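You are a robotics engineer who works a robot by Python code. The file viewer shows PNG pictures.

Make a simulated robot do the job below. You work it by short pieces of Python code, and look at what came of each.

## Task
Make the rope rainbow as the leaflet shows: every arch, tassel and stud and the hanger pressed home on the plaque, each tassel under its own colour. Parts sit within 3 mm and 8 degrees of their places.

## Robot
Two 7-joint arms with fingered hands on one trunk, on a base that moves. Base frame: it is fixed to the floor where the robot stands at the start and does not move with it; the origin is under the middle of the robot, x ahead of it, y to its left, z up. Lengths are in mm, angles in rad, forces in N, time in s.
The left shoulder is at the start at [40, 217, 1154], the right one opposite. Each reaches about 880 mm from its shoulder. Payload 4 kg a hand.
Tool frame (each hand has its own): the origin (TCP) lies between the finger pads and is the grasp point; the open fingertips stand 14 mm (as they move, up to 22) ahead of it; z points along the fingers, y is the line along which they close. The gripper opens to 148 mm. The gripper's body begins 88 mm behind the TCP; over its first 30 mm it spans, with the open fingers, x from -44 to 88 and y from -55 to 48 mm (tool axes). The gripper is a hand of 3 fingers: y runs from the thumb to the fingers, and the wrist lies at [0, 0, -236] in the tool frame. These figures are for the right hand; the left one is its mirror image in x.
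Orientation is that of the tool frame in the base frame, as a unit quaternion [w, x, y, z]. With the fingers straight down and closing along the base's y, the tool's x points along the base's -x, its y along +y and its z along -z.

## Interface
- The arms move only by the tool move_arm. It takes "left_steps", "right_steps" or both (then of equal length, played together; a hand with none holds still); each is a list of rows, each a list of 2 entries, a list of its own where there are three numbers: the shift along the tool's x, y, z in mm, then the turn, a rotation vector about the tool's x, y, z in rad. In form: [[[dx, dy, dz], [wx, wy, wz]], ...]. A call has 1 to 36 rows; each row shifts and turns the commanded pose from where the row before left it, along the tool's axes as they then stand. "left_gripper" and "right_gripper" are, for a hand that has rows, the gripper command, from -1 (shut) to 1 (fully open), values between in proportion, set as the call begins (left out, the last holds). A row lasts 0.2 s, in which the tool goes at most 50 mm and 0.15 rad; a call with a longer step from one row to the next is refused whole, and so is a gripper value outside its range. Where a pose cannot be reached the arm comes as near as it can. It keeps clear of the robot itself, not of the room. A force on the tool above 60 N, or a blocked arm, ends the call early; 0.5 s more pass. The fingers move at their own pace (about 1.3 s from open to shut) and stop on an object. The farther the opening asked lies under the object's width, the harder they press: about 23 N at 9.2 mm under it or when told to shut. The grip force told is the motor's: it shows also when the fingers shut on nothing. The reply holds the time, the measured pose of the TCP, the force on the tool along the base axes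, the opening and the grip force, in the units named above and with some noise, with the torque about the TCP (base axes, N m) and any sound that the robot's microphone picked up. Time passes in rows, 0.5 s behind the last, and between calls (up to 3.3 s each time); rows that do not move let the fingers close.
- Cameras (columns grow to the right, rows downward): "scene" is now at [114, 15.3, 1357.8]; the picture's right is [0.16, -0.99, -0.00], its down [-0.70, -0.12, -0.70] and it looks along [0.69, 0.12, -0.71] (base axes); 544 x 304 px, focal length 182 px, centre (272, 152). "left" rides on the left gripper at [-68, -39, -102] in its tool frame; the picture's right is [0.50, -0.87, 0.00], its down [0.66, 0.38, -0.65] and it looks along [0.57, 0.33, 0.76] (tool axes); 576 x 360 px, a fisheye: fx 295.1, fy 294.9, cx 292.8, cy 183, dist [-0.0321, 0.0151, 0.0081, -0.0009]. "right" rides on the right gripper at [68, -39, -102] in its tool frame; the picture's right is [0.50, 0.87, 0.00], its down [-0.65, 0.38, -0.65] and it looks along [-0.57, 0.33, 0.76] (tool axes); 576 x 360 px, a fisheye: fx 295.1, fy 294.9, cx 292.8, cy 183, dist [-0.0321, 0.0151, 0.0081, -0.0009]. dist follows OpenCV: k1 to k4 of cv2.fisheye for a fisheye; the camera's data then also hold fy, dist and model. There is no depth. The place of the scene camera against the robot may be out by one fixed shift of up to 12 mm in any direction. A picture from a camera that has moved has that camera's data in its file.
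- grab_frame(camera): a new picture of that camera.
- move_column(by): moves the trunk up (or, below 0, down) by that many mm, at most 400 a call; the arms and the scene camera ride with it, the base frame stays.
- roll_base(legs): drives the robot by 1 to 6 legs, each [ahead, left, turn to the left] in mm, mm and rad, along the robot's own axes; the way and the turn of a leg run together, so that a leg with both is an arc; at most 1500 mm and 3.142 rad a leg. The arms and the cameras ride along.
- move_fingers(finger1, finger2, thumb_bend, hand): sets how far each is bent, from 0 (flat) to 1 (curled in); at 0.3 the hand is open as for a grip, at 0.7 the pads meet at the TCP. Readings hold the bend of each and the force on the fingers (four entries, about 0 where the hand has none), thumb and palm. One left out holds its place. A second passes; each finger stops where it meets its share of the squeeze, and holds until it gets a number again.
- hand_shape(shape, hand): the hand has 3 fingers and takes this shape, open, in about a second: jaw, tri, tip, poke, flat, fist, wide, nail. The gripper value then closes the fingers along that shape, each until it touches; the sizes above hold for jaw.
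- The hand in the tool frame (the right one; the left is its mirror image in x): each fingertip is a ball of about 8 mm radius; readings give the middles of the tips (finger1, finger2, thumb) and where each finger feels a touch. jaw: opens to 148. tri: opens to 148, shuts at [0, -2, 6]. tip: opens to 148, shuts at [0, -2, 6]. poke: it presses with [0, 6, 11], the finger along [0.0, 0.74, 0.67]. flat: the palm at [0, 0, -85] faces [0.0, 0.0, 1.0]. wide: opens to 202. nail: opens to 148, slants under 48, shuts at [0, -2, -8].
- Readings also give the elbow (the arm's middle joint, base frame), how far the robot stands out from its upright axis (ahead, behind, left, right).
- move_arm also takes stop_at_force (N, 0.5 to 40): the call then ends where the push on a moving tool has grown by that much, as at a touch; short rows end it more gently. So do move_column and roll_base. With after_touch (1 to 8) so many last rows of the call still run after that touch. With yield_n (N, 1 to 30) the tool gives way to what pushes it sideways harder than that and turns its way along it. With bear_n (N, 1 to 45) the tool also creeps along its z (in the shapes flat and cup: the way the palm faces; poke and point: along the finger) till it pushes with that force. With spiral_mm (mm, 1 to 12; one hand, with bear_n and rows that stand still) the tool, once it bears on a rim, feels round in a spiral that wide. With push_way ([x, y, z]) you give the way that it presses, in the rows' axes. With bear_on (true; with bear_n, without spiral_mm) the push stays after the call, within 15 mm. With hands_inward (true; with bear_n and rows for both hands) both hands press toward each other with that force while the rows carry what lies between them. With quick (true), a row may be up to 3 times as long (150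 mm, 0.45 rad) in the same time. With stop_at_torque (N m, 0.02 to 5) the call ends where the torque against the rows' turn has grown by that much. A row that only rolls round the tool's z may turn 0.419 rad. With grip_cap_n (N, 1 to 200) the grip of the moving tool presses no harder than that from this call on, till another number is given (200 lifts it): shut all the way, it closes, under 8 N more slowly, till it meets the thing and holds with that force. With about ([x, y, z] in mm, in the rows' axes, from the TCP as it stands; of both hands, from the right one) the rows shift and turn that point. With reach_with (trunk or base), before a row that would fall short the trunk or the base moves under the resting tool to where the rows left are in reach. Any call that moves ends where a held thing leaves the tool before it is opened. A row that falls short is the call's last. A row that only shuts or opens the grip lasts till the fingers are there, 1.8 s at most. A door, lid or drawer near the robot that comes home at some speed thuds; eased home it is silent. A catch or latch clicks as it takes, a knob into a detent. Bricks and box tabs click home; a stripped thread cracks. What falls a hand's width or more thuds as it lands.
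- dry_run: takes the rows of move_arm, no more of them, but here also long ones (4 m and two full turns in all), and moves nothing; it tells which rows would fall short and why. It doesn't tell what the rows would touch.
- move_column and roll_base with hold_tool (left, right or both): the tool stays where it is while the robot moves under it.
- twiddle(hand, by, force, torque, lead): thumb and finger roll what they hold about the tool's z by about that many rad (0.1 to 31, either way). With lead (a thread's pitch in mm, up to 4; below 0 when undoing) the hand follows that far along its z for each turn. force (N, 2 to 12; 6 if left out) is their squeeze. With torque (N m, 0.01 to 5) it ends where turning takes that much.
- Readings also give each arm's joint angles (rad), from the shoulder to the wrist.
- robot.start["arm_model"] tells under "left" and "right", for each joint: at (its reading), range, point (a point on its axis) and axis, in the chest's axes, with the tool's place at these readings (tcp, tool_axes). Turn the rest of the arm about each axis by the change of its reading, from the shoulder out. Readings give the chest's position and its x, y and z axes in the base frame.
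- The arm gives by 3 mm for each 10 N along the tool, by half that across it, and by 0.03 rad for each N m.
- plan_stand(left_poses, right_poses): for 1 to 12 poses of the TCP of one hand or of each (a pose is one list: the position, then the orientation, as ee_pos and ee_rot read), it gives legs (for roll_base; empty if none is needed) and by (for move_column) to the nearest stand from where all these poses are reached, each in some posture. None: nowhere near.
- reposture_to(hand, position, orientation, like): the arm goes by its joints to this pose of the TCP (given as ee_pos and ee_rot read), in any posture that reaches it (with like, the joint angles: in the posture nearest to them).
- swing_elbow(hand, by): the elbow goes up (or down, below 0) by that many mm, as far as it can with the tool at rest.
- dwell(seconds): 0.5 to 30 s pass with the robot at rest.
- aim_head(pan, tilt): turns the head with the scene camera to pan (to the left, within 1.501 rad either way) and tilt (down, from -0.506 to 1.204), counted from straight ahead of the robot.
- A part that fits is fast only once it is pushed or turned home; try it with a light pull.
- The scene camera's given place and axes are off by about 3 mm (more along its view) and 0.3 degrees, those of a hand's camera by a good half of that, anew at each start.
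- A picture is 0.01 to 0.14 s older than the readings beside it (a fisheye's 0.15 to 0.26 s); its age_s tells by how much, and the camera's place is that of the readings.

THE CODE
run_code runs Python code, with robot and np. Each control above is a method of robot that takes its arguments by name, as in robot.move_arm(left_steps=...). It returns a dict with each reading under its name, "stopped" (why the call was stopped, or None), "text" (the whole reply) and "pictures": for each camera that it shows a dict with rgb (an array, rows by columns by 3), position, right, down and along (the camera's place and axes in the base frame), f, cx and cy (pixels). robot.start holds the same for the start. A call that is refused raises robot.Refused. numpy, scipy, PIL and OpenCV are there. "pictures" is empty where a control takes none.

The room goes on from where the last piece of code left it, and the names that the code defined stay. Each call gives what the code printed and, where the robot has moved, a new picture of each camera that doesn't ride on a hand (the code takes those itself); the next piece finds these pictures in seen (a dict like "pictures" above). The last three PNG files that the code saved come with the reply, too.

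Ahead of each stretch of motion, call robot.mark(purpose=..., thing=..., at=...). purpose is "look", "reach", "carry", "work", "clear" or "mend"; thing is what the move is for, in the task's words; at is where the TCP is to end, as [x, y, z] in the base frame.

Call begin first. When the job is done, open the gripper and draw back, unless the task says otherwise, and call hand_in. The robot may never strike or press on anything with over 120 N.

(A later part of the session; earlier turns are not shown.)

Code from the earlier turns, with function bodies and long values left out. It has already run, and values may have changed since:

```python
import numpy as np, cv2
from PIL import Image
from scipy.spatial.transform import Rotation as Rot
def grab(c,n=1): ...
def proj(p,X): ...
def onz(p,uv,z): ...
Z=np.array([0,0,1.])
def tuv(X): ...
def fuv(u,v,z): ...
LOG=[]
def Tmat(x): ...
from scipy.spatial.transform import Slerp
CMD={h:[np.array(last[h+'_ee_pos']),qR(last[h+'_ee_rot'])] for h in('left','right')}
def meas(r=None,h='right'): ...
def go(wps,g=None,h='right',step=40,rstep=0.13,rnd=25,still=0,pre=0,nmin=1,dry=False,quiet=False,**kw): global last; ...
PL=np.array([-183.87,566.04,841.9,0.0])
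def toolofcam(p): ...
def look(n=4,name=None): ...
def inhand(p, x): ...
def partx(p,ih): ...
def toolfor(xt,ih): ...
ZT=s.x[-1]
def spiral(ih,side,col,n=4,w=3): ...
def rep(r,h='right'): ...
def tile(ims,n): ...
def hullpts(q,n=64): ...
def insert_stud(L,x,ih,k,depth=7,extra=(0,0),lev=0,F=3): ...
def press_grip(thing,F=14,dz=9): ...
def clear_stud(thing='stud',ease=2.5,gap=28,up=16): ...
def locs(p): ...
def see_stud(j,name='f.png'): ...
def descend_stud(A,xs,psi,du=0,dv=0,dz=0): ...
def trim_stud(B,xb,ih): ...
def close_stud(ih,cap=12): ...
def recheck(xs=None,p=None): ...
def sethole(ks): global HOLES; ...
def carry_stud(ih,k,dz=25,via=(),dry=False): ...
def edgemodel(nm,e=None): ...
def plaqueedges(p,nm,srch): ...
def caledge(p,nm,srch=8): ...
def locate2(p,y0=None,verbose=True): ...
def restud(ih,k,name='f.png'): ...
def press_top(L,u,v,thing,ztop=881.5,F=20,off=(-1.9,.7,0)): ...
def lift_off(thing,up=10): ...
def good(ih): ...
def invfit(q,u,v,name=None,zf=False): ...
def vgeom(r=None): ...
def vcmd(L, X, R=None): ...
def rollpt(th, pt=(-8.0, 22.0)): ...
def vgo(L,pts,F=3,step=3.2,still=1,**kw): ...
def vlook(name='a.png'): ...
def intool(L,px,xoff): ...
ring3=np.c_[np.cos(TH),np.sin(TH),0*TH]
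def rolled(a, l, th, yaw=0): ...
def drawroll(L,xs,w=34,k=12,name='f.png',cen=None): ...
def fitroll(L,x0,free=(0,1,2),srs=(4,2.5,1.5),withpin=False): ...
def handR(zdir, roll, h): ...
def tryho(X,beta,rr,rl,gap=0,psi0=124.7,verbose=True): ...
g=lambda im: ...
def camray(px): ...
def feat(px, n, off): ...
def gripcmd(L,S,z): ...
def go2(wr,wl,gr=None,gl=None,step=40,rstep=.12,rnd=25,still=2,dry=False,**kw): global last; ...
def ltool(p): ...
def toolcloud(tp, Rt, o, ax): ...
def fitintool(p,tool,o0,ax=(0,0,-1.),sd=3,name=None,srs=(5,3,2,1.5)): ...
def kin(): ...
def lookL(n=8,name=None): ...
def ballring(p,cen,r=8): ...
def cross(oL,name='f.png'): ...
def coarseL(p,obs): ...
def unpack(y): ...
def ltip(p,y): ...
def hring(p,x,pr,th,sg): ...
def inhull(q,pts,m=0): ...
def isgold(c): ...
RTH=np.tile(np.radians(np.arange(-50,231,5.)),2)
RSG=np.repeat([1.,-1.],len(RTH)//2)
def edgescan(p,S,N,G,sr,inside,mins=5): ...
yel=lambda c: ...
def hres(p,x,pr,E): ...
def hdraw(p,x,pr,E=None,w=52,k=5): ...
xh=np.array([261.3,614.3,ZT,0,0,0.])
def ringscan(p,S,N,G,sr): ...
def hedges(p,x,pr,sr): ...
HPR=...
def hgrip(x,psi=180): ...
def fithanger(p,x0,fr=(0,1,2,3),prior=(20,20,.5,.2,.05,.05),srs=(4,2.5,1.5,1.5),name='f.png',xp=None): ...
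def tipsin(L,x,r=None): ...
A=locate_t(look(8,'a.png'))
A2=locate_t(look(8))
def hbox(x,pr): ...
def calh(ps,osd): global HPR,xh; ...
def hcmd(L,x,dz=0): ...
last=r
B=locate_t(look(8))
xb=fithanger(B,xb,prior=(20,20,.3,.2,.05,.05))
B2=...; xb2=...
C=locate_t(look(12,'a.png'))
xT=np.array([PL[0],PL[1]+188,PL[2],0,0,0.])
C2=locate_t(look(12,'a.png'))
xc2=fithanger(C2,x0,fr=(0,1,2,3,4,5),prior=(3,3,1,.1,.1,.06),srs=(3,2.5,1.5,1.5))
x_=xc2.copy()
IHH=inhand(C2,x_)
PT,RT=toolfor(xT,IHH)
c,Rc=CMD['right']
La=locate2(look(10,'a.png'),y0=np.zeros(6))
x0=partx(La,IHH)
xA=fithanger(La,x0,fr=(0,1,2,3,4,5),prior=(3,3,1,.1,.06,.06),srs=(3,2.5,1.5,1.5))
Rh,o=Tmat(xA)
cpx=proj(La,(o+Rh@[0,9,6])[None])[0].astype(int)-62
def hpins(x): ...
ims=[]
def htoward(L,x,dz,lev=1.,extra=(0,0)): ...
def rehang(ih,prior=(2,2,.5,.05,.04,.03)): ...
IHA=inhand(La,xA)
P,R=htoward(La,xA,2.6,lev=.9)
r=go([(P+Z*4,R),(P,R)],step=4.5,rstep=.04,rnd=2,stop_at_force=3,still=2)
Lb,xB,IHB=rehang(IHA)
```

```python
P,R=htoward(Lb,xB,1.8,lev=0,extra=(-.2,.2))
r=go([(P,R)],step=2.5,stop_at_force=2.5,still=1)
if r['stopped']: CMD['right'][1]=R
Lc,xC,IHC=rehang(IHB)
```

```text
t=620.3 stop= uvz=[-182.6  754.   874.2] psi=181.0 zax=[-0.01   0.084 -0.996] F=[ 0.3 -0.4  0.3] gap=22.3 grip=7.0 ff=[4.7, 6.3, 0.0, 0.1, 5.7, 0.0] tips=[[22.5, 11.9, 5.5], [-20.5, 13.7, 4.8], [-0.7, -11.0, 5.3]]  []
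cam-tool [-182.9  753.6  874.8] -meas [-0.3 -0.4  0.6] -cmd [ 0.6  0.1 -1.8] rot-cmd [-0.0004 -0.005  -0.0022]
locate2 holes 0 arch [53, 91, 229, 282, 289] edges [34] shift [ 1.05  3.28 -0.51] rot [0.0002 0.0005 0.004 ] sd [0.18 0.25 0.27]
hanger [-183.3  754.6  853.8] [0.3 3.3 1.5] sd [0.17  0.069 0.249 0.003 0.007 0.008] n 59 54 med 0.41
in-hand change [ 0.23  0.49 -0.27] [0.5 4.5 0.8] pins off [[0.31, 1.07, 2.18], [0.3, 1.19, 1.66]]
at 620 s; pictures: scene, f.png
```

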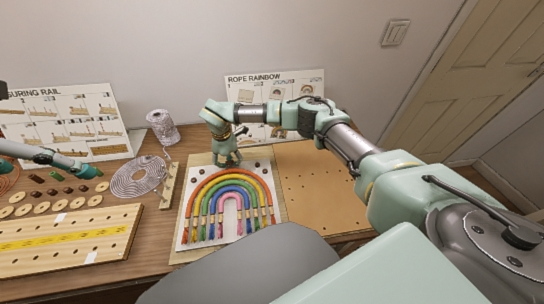

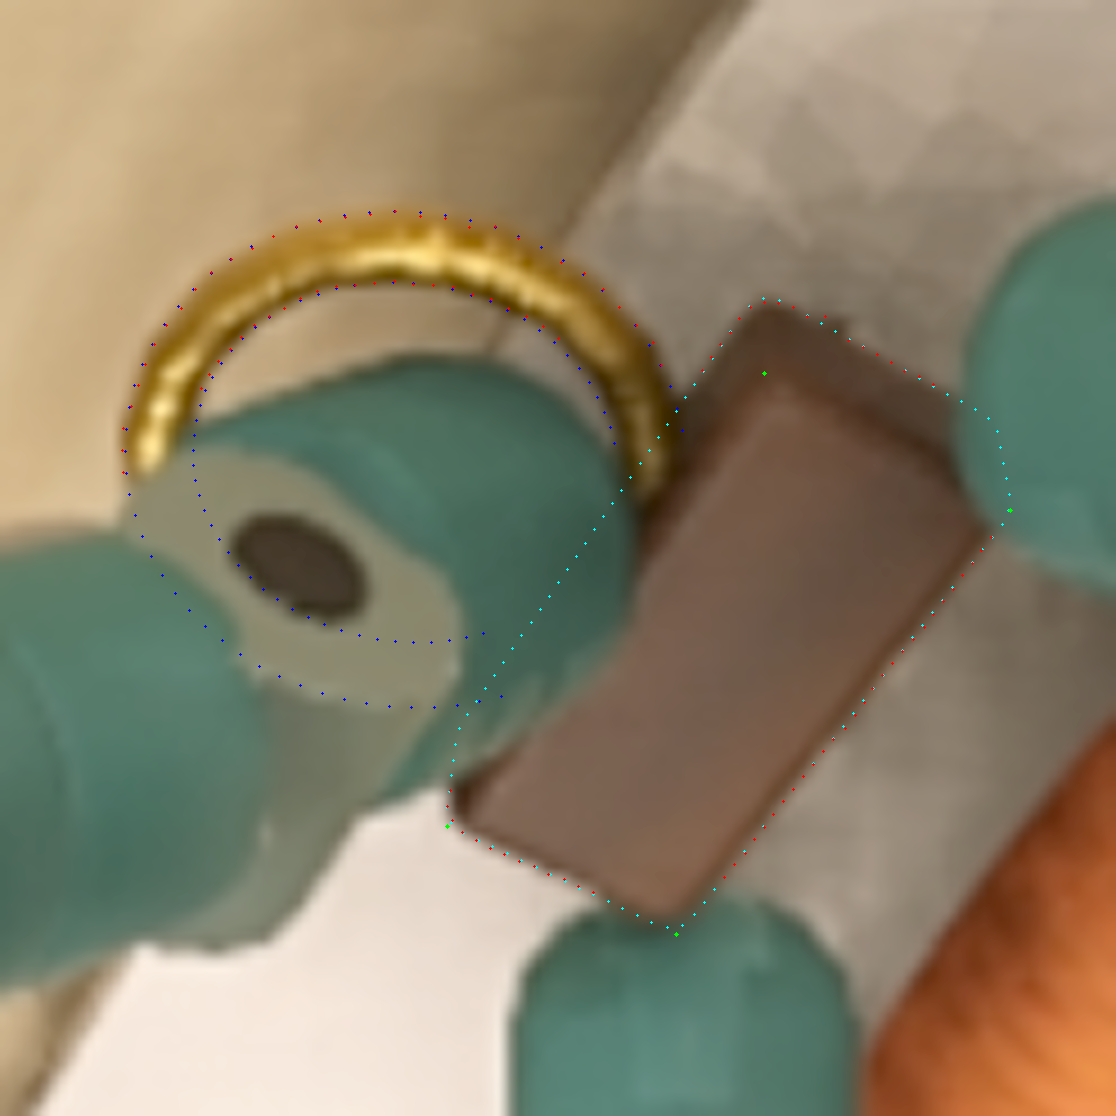

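```python
P,R=htoward(Lc,xC,1.0,lev=0,extra=(-.2,.1)); P2,_=htoward(Lc,xC,-6.5,lev=0,extra=(-.2,.2))
r=go([(P,R),(P-Z*1.2,R),(P2,R)],step=1.8,rnd=.5,stop_at_force=3,still=2); print(r.get('right_touch'))
if r['stopped']: CMD['right'][1]=R
Ld,xD,IHD=rehang(IHC)
```

```text
t=622.2 stop=stopped in row 7 (right hand): the force on the tool changed by as muc uvz=[-183.1  753.5  870. ] psi=181.0 zax=[-0.01   0.084 -0.996] F=[ 0.7 -0.1  0.5] gap=23.0 grip=6.8 ff=[5.1, 6.9, 0.0, 0.1, 6.7, 0.0] tips=[[23.0, 13.3, 5.9], [-22.3, 12.5, 5.7], [-0.7, -11.0, 5.3]]  []
[[16.8, 11.9, 5.2], [-17.0, 10.4, 4.8], [-1.9, -4.9, 6.6]]
cam-tool [-183.   753.4  869.1] -meas [ 0.1 -0.  -0.9] -cmd [ 0.1 -0.  -0.9] rot-cmd [ 0.0014 -0.0033 -0.0014]
locate2 holes 0 arch [52, 86, 224, 275, 255] edges [33] shift [0.85 2.76 0.45] rot [-0.0005  0.0003  0.0032] sd [0.18 0.24 0.27]
hanger [-184.12  753.4   849.42] [-0.1  1.8  2.9] sd [0.253 0.093 0.363 0.004 0.011 0.016] n 56 56 med 0.64
in-hand change [-0.43 -0.49  0.28] [-0.4 -1.6  1.4] pins off [[-0.75, -0.33, -1.95], [-0.78, -0.34, -2.98]]
at 622 s; pictures: scene, f.png
```

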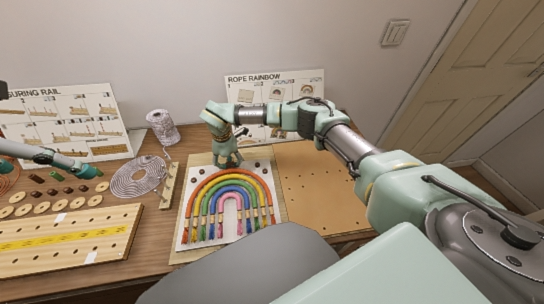

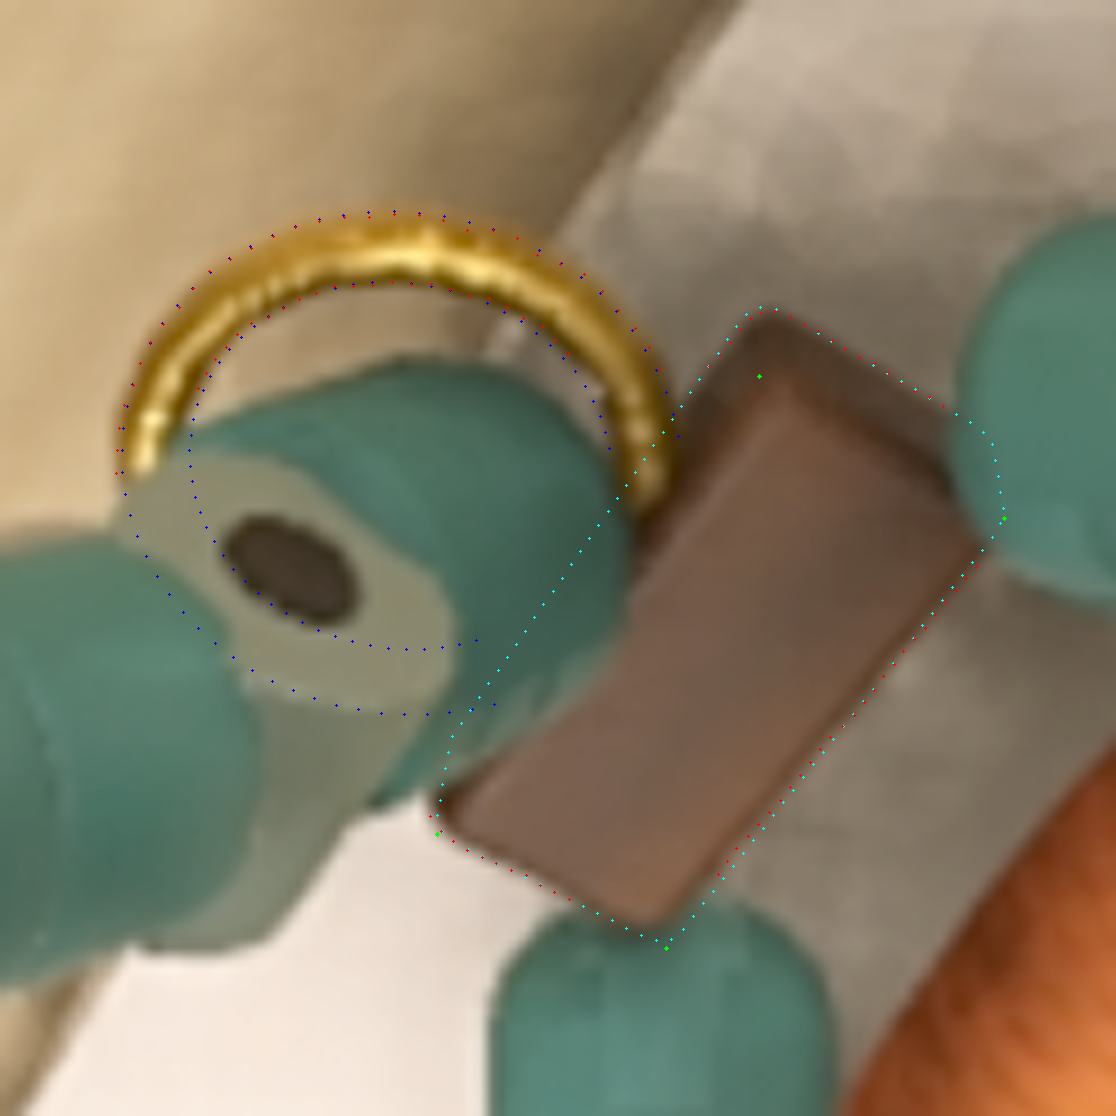

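```python
c,R=CMD['right']; P=c+fuv(.55,.5,-.3)
r=go([(P,R),(P-Z*5.5,R)],step=1.6,rnd=.5,stop_at_force=4.5,still=1); print(r.get('right_touch'))
if r['stopped']: CMD['right'][1]=R
Le,xE,IHE=rehang(IHD)
```

```text
t=623.7 stop=stopped in row 5 (right hand): the force on the tool changed by as muc uvz=[-182.4  753.8  869.5] psi=181.1 zax=[-0.009  0.086 -0.996] F=[-1.1 -1.1  2.4] gap=24.4 grip=6.9 ff=[5.4, 7.5, 0.0, 0.1, 5.6, 0.0] tips=[[22.0, 11.2, 6.5], [-22.3, 12.5, 5.7], [-0.7, -11.0, 5.3]]  []
[[15.8, 12.0, 4.3], [-18.5, 9.8, 5.0], [-0.8, -6.2, 5.3]]
cam-tool [-184.   753.4  870.5] -meas [-1.5 -0.4  1. ] -cmd [-1.5 -0.4  1. ] rot-cmd [-0.0004 -0.0007 -0.0017]
locate2 holes 0 arch [52, 85, 221, 267, 256] edges [34] shift [ 2.11  3.17 -1.23] rot [-0.0004 -0.0009  0.004 ] sd [0.18 0.25 0.27]
hanger [-184.11  753.7   849.37] [-0.3  1.6  3.5] sd [0.168 0.101 0.25  0.006 0.011 0.009] n 56 54 med 0.83
in-hand change [-0.4   0.01  0.37] [-0.2 -0.1  0.5] pins off [[-0.84, -0.02, -1.89], [-0.88, -0.1, -3.13]]
at 624 s; pictures: scene, f.png
```

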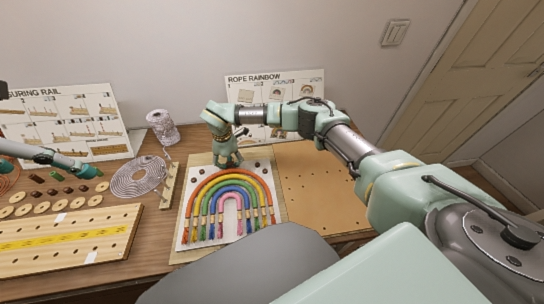

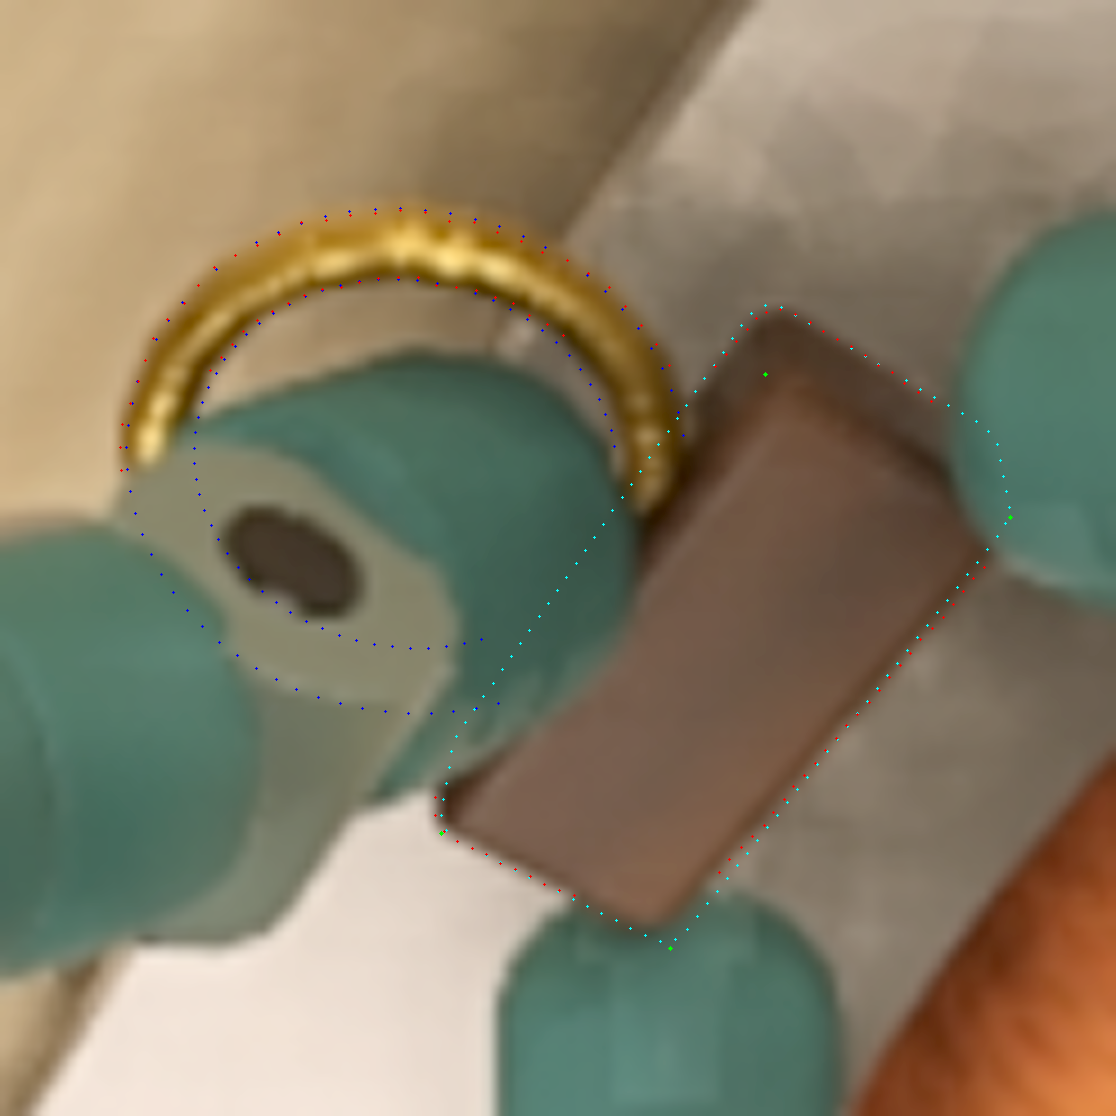

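```python
for r_ in LOG[-4:]: print(r_['clock'],[l for l in r_['text'].split('\n') if l.startswith('right_mean') or l.startswith('right_moment')], tuv(r_['right_mean force']).round(2) if 'right_mean force' in r_ else None, tuv(r_['right_moment']).round(3))
Le=locate2(look(20),y0=np.zeros(6))
ims=[]
for L in (Lb,Lc,Ld,Le):
    im=cv2.resize(L['rgb'][100:195,222:337],None,fx=8,fy=8,interpolation=cv2.INTER_CUBIC); im=(255*(im/255.)**.6).astype(np.uint8)
    for e in hullpts(proj(Lc,hbox(xC,HPR)),110)[0]: cv2.circle(im,tuple(((e-[222,100]+.5)*8).astype(int)),1,(0,255,255),-1)
    for e in hring(Lc,xC,HPR,RTH,RSG)[0]: cv2.circle(im,tuple(((e-[222,100]+.5)*8).astype(int)),1,(0,0,255),-1)
    for sx_ in (-10,10):
        for e in proj(L,fuv(PL[0]+sx_,PL[1]+188,PL[2])+3*ring3[::2]): cv2.circle(im,tuple(((e-[222,100]+.5)*8).astype(int)),1,(255,255,0),-1)
    ims.append(im)
Image.fromarray(tile(ims,2)).save('f.png')
```

```text
619.2 ['right_mean force: [0.03, 0.19, -0.19]', 'right_moment: [0.01, 0.03, 0.0]'] [-0.17  0.09 -0.19] [-0.026  0.019  0.   ]
620.3 ['right_moment: [0.02, -0.01, 0.0]'] None [0.016 0.016 0.   ]
622.2 ['right_moment: [0.03, -0.01, 0.0]'] None [0.019 0.026 0.   ]
623.7 ['right_moment: [0.04, -0.01, 0.03]'] None [0.022 0.035 0.03 ]
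cam-tool [-184.   753.4  870.5] -meas [-1.5 -0.4  1. ] -cmd [-1.5 -0.4  1. ] rot-cmd [-0.0004 -0.0007 -0.0017]
locate2 holes 0 arch [51, 85, 222, 263, 258] edges [34] shift [ 2.12  3.18 -1.25] rot [-0.0005 -0.0008  0.004 ] sd [0.18 0.24 0.27]
at 624 s; pictures: f.png
```

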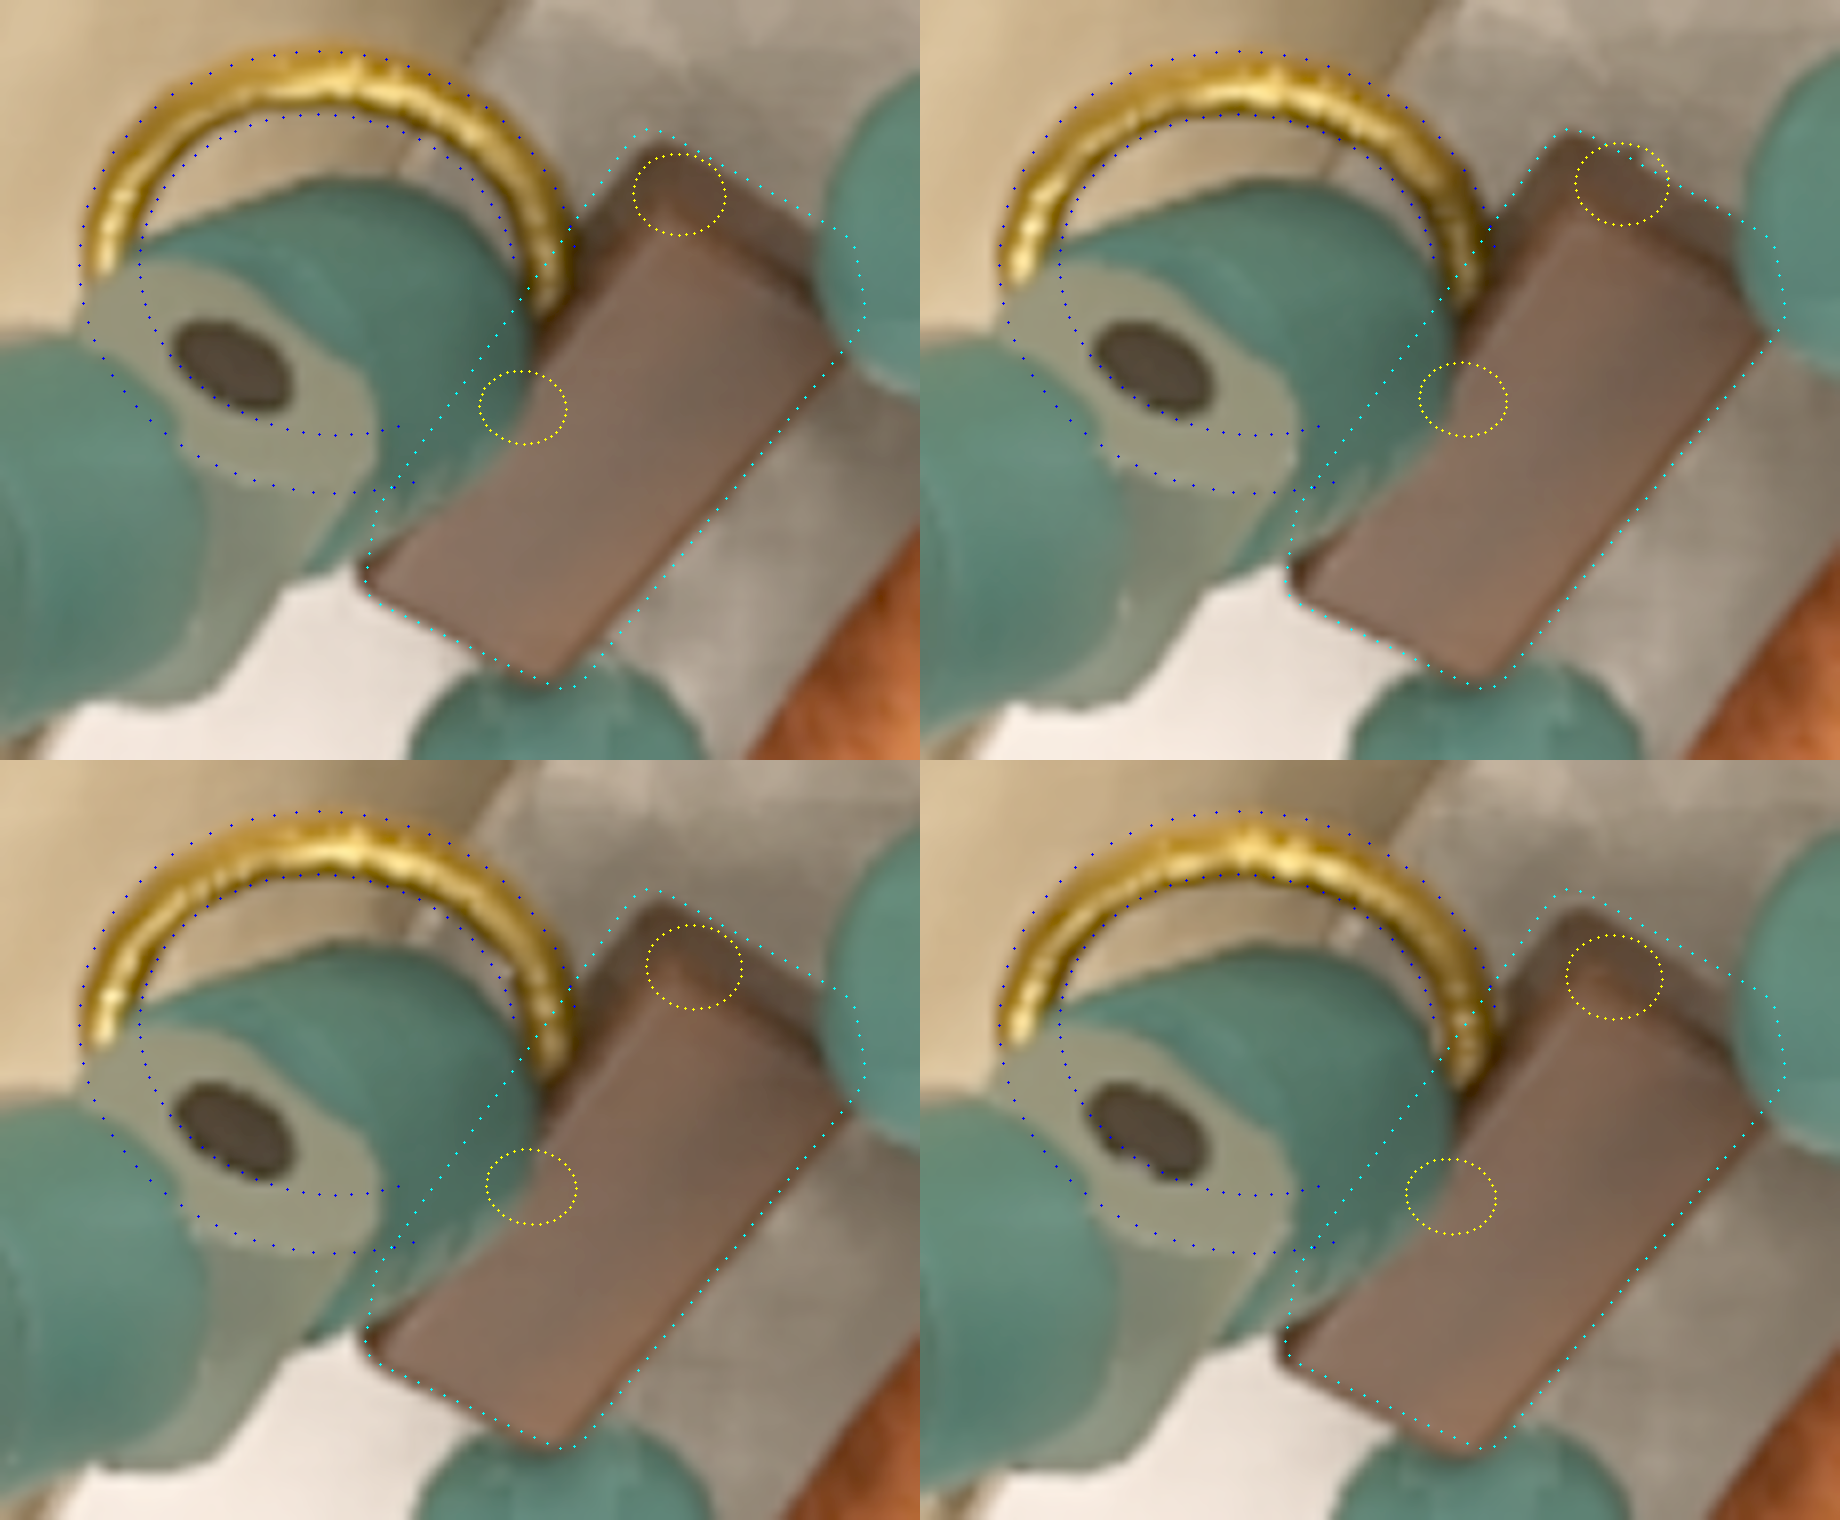

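```python
c,R=CMD['right']; P=c+fuv(-1.5,-.6,-.2)
r=go([(P,R),(P+fuv(-.2,0,-5.5),R)],step=1.2,rnd=.3,stop_at_force=4,still=2,grip_cap_n=10); print(r.get('right_touch'),tuv(r.get('right_mean force',[0,0,0])).round(2))
if r['stopped']: CMD['right'][1]=R
def rehang(ih,prior=(2,2,2,.05,.04,.015)):
    L=locate2(look(10),y0=np.zeros(6)); x0=partx(L,ih); xp=x0.copy(); xp[5]=0; x=fithanger(L,x0,fr=(0,1,2,3,4,5),prior=prior,srs=(2.5,1.5,1.5),xp=xp)
    print('in-hand change',(x-x0)[:3].round(2),np.degrees((x-x0)[3:]).round(1),'pins off',hpins(x).round(2).tolist()); return L,x,inhand(L,x)
Lf,xF,IHF=rehang(IHE)
```

```text
t=625.3 stop=stopped in row 6 (right hand): the force on the tool changed by as muc uvz=[-183.6  753.8  868.2] psi=181.0 zax=[-0.008  0.088 -0.996] F=[ 0.9 -0.6  2.9] gap=24.1 grip=10.1 ff=[7.9, 9.6, 0.0, 0.0, 9.1, 0.0] tips=[[21.7, 12.4, 4.6], [-22.3, 12.5, 5.7], [-0.3, -10.9, 5.2]]  []
[[17.2, 12.1, 5.0], [-16.8, 10.0, 4.0], [-1.5, -6.1, 5.1]] [0. 0. 0.]
cam-tool [-183.3  754.3  867.8] -meas [ 0.3  0.4 -0.4] -cmd [ 0.3  0.4 -0.4] rot-cmd [ 0.0004 -0.0033 -0.002 ]
locate2 holes 0 arch [52, 81, 217, 264, 261] edges [34] shift [0.95 2.39 1.25] rot [0.     0.0004 0.0035] sd [0.18 0.24 0.26]
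hanger [-184.27  753.66  849.65] [-0.1  0.2  2.5] sd [0.184 0.095 0.275 0.006 0.011 0.009] n 56 55 med 0.72
in-hand change [ 0.4  -0.27  0.45] [ 0.2 -1.4 -0.9] pins off [[-0.84, -0.32, -1.79], [-0.86, -0.36, -2.68]]
at 625 s; pictures: scene, f.png
```

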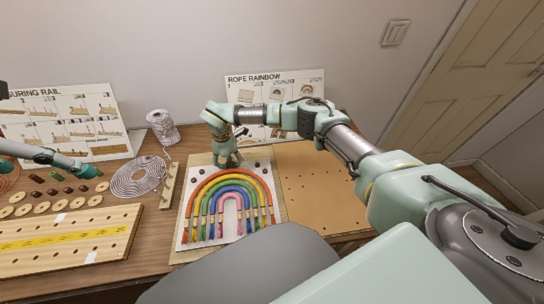

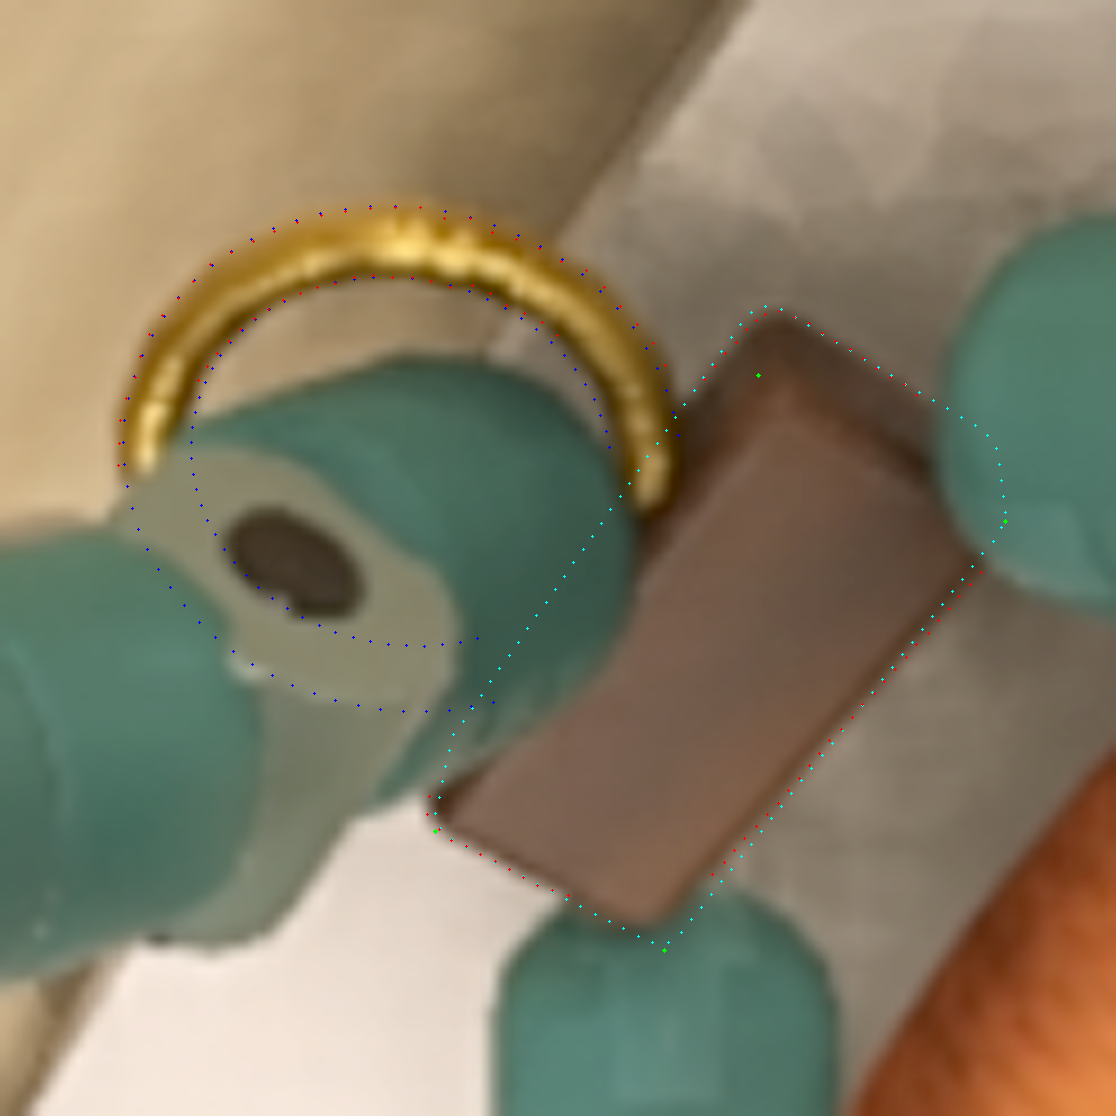

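```python
import inspect
Lf,xF,IHF=rehang(IHF)
print(last['text'] if 'text' in last else last.keys())
```

```text
cam-tool [-183.3  754.3  867.8] -meas [ 0.3  0.4 -0.4] -cmd [ 0.3  0.4 -0.4] rot-cmd [ 0.0004 -0.0033 -0.002 ]
locate2 holes 0 arch [51, 81, 217, 265, 260] edges [33] shift [0.96 2.38 1.24] rot [-0.      0.0004  0.0035] sd [0.18 0.24 0.27]
hanger [-184.22  753.64  849.75] [-0.1  0.2  2.5] sd [0.18  0.089 0.255 0.005 0.011 0.008] n 55 55 med 0.73
in-hand change [ 0.05 -0.01  0.1 ] [ 0.  -0.1 -0.1] pins off [[-0.77, -0.35, -1.72], [-0.79, -0.39, -2.57]]
clock: 625.3
left_ee_pos: [317.7, 557.3, 1191.1]
left_ee_rot: [-0.001, -0.299, 0.954, -0.002]
left_contact_force: [-0.2, -0.8, 0.2]
left_moment: [0.02, -0.01, 0.0]
left_finger_gap: 146.5
left_grip_force: 0.1
left_shape: jaw
left_bend: [0.3, 0.3, 0.31]
left_finger forces: [0.0, 0.0, 0.0, 0.1, 0.0, 0.0]
left_fingertips: [[-71.2, 41.5, 6.6], [70.9, 41.5, 6.1], [0.4, -81.3, 4.5]]
left_joint angles: [2.021, 0.901, -1.475, 2.073, -1.932, 2.285, -1.152]
left_elbow: [81.7, 693.5, 1348.3]
right_ee_pos: [661.9, 404.8, 868.2]
right_ee_rot: [-0.038, 0.812, -0.582, 0.023]
right_contact_force: [-0.3, -1.0, 2.9]
right_moment: [-0.01, 0.02, 0.0]
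right_finger_gap: 24.1
right_grip_force: 10.1
right_shape: jaw
right_bend: [0.61, 0.61, 0.67]
right_finger forces: [7.9, 9.6, 0.0, 0.0, 9.1, 0.0]
right_fingertips: [[21.7, 12.4, 4.6], [-22.3, 12.5, 5.7], [-0.3, -10.9, 5.2]]
right_touch: [[17.2, 12.1, 5.0], [-16.8, 10.0, 4.0], [-1.5, -6.1, 5.1]]
right_joint angles: [1.288, 0.305, -1.513, 1.325, -2.445, 1.738, 0.773]
right_elbow: [623.7, 115.6, 1138.6]
right joints allow a turn about the tool's z of: [2.443, -4.014]
trunk travel left (down, up): [-408.0, 97.0]
robot x, y, heading: [141.0, 141.4, 0.599]
stands out: [631.0, 276.0, 552.0, 365.0]
chest position: [144.7, 147.8, 1237.3]
chest axes: [[0.8242, 0.5663, -0.0045], [-0.5663, 0.8242, -0.0009], [0.0032, 0.0033, 1.0]]
head pan, tilt: [-0.45, 0.848]
stopped in row 6 (right hand): the force on the tool changed by as much as was asked; the commanded pose now lies on the row's line, as far along as the tool got
at 625 s; pictures: f.png
```

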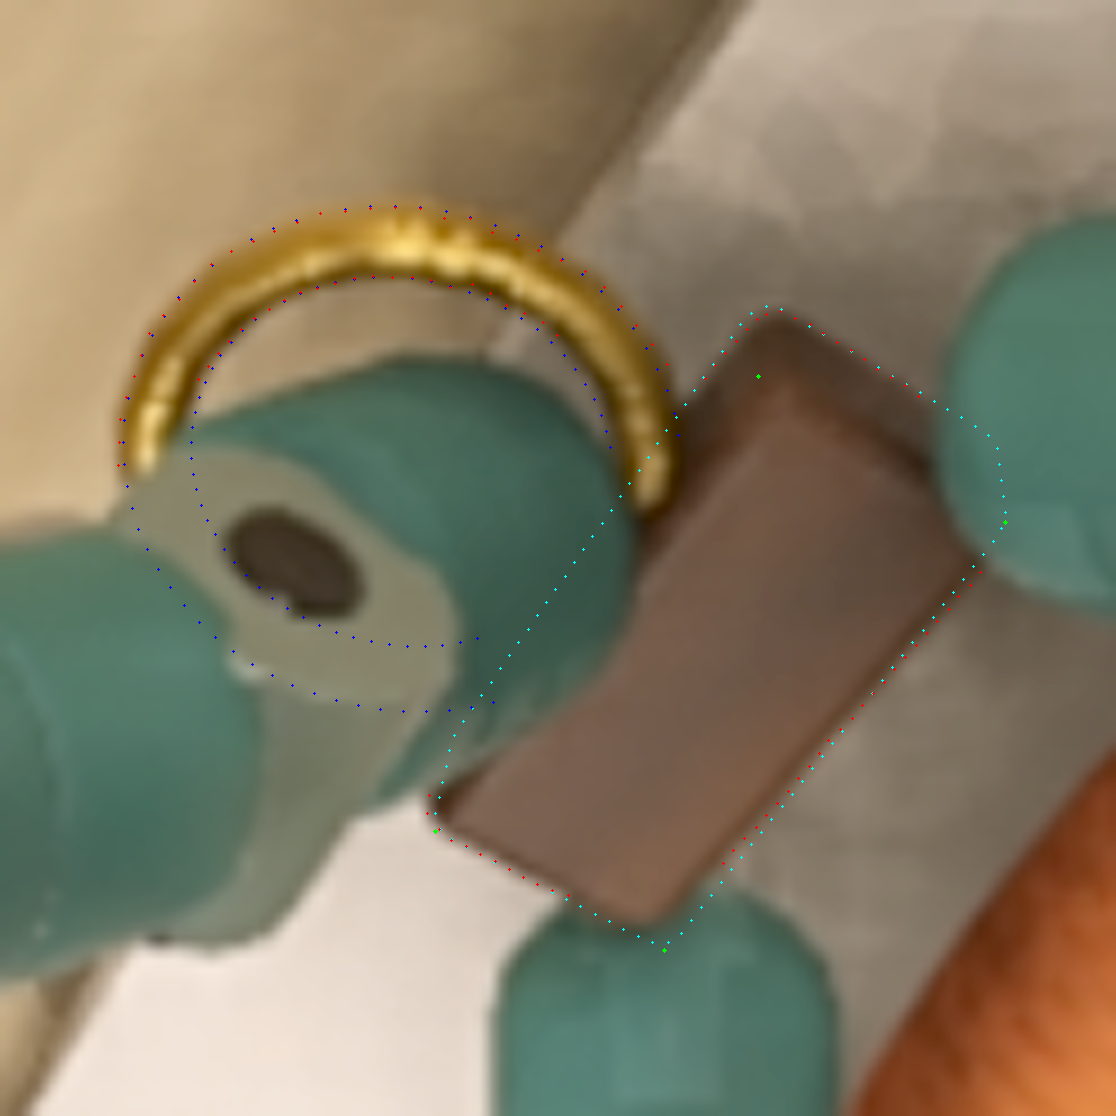

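```python
import dis
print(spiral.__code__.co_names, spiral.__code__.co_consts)
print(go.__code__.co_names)
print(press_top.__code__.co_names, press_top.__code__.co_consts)
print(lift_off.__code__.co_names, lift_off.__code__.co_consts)
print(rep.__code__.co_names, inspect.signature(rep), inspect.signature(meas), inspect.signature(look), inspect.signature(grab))
print(CMD['right'])
from PIL import Image
p=robot.grab_frame(camera='right')['pictures']['right']
Image.fromarray(p['rgb']).resize((1152,720),Image.BICUBIC).save('r.png')
p=robot.grab_frame(camera='left')['pictures']['left']
Image.fromarray(p['rgb']).resize((1152,720),Image.BICUBIC).save('l.png')
```

```text
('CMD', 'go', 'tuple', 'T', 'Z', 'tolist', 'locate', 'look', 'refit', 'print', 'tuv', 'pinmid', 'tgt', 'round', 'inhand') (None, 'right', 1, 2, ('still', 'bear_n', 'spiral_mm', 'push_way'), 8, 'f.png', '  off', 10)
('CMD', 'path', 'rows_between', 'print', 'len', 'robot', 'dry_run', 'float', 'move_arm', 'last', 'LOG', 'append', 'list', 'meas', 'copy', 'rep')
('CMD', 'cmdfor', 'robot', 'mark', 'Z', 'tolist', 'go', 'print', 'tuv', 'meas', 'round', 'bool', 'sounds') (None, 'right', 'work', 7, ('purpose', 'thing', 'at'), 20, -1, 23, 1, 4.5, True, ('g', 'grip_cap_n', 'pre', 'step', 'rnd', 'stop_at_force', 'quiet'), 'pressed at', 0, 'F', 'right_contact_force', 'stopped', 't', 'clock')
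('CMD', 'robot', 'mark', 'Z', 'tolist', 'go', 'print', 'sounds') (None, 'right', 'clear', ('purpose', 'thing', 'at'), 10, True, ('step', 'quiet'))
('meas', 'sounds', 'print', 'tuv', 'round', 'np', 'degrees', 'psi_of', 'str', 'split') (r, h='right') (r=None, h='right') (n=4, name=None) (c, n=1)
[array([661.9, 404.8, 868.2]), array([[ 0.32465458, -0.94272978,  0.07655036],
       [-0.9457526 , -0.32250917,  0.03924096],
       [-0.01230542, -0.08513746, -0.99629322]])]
at 625 s; pictures: r.png, l.png
```

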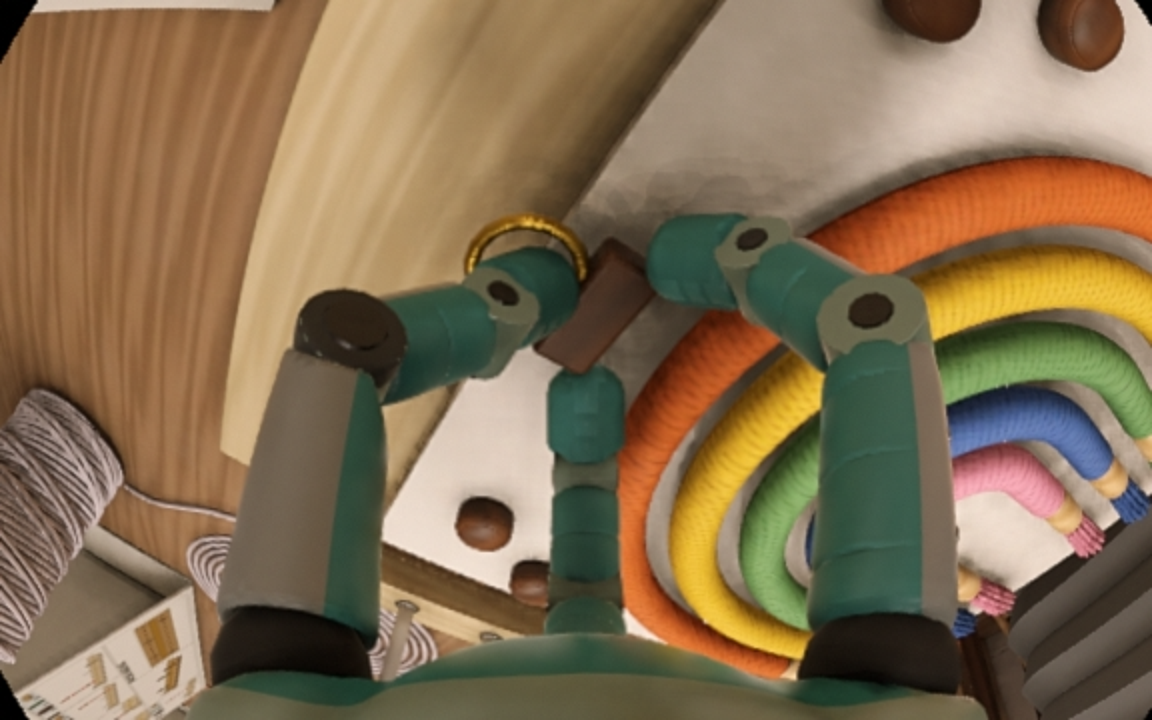

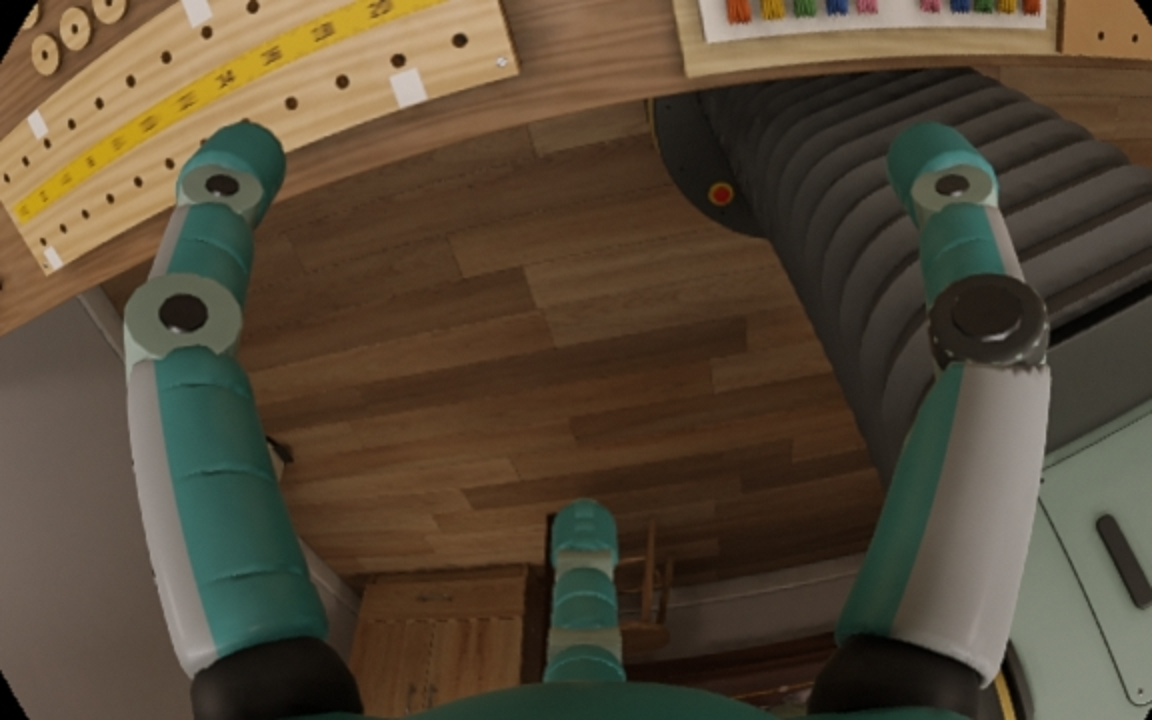

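```python
P,R=CMD['right']
robot.mark(purpose='work',thing='hanger',at=(np.array(P)-7*Z).tolist())
pw=(R.T@(-Z)).tolist()
r=go([(np.array(P),R)],still=2,bear_n=5,spiral_mm=3,push_way=pw,grip_cap_n=13)
print(last['text'].split('head pan')[-1])
print(last['right_touch'],last['right_finger forces'],last['right_finger_gap'])
Lf,xF,IHF=rehang(IHF,prior=(2,2,4,0.08,0.08,0.03))
```

```text
t=642.5 stop= uvz=[-179.2  756.   867.8] psi=181.0 zax=[-0.01   0.087 -0.996] F=[ 0.7 -0.5  4.1] gap=21.2 grip=13.3 ff=[6.2, 13.1, 0.0, 0.0, 11.9, 0.0] tips=[[15.8, 8.0, 3.3], [-19.8, 9.8, 3.6], [0.1, -6.8, 2.3]]  ['the right tool went since the first touch: [4.2, -2.4, -1.0]']
, tilt: [-0.45, 0.848]
[[12.2, 6.5, 5.0], [-17.6, 5.4, 3.8], [-3.9, -4.5, 3.9]] [6.2, 13.1, 0.0, 0.0, 11.9, 0.0] 21.2
cam-tool [-178.8  757.1  867.5] -meas [ 0.4  1.1 -0.3] -cmd [ 0.4  1.1 -0.3] rot-cmd [-0.0009  0.0026  0.0012]
locate2 holes 0 arch [52, 78, 215, 271, 250] edges [34] shift [0.05 2.8  0.83] rot [-0.0005 -0.0002  0.004 ] sd [0.18 0.24 0.28]
hanger [-181.32  755.64  848.13] [-1.9  0.7  0.3] sd [1.314 0.701 2.936 0.011 0.033 0.03 ] n 4 6 med 0.77
in-hand change [-0.65 -1.16 -0.9 ] [-1.8  0.5 -2.3] pins off [[2.52, 2.05, -3.72], [2.5, 1.39, -3.81]]
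at 643 s; pictures: scene, f.png
```

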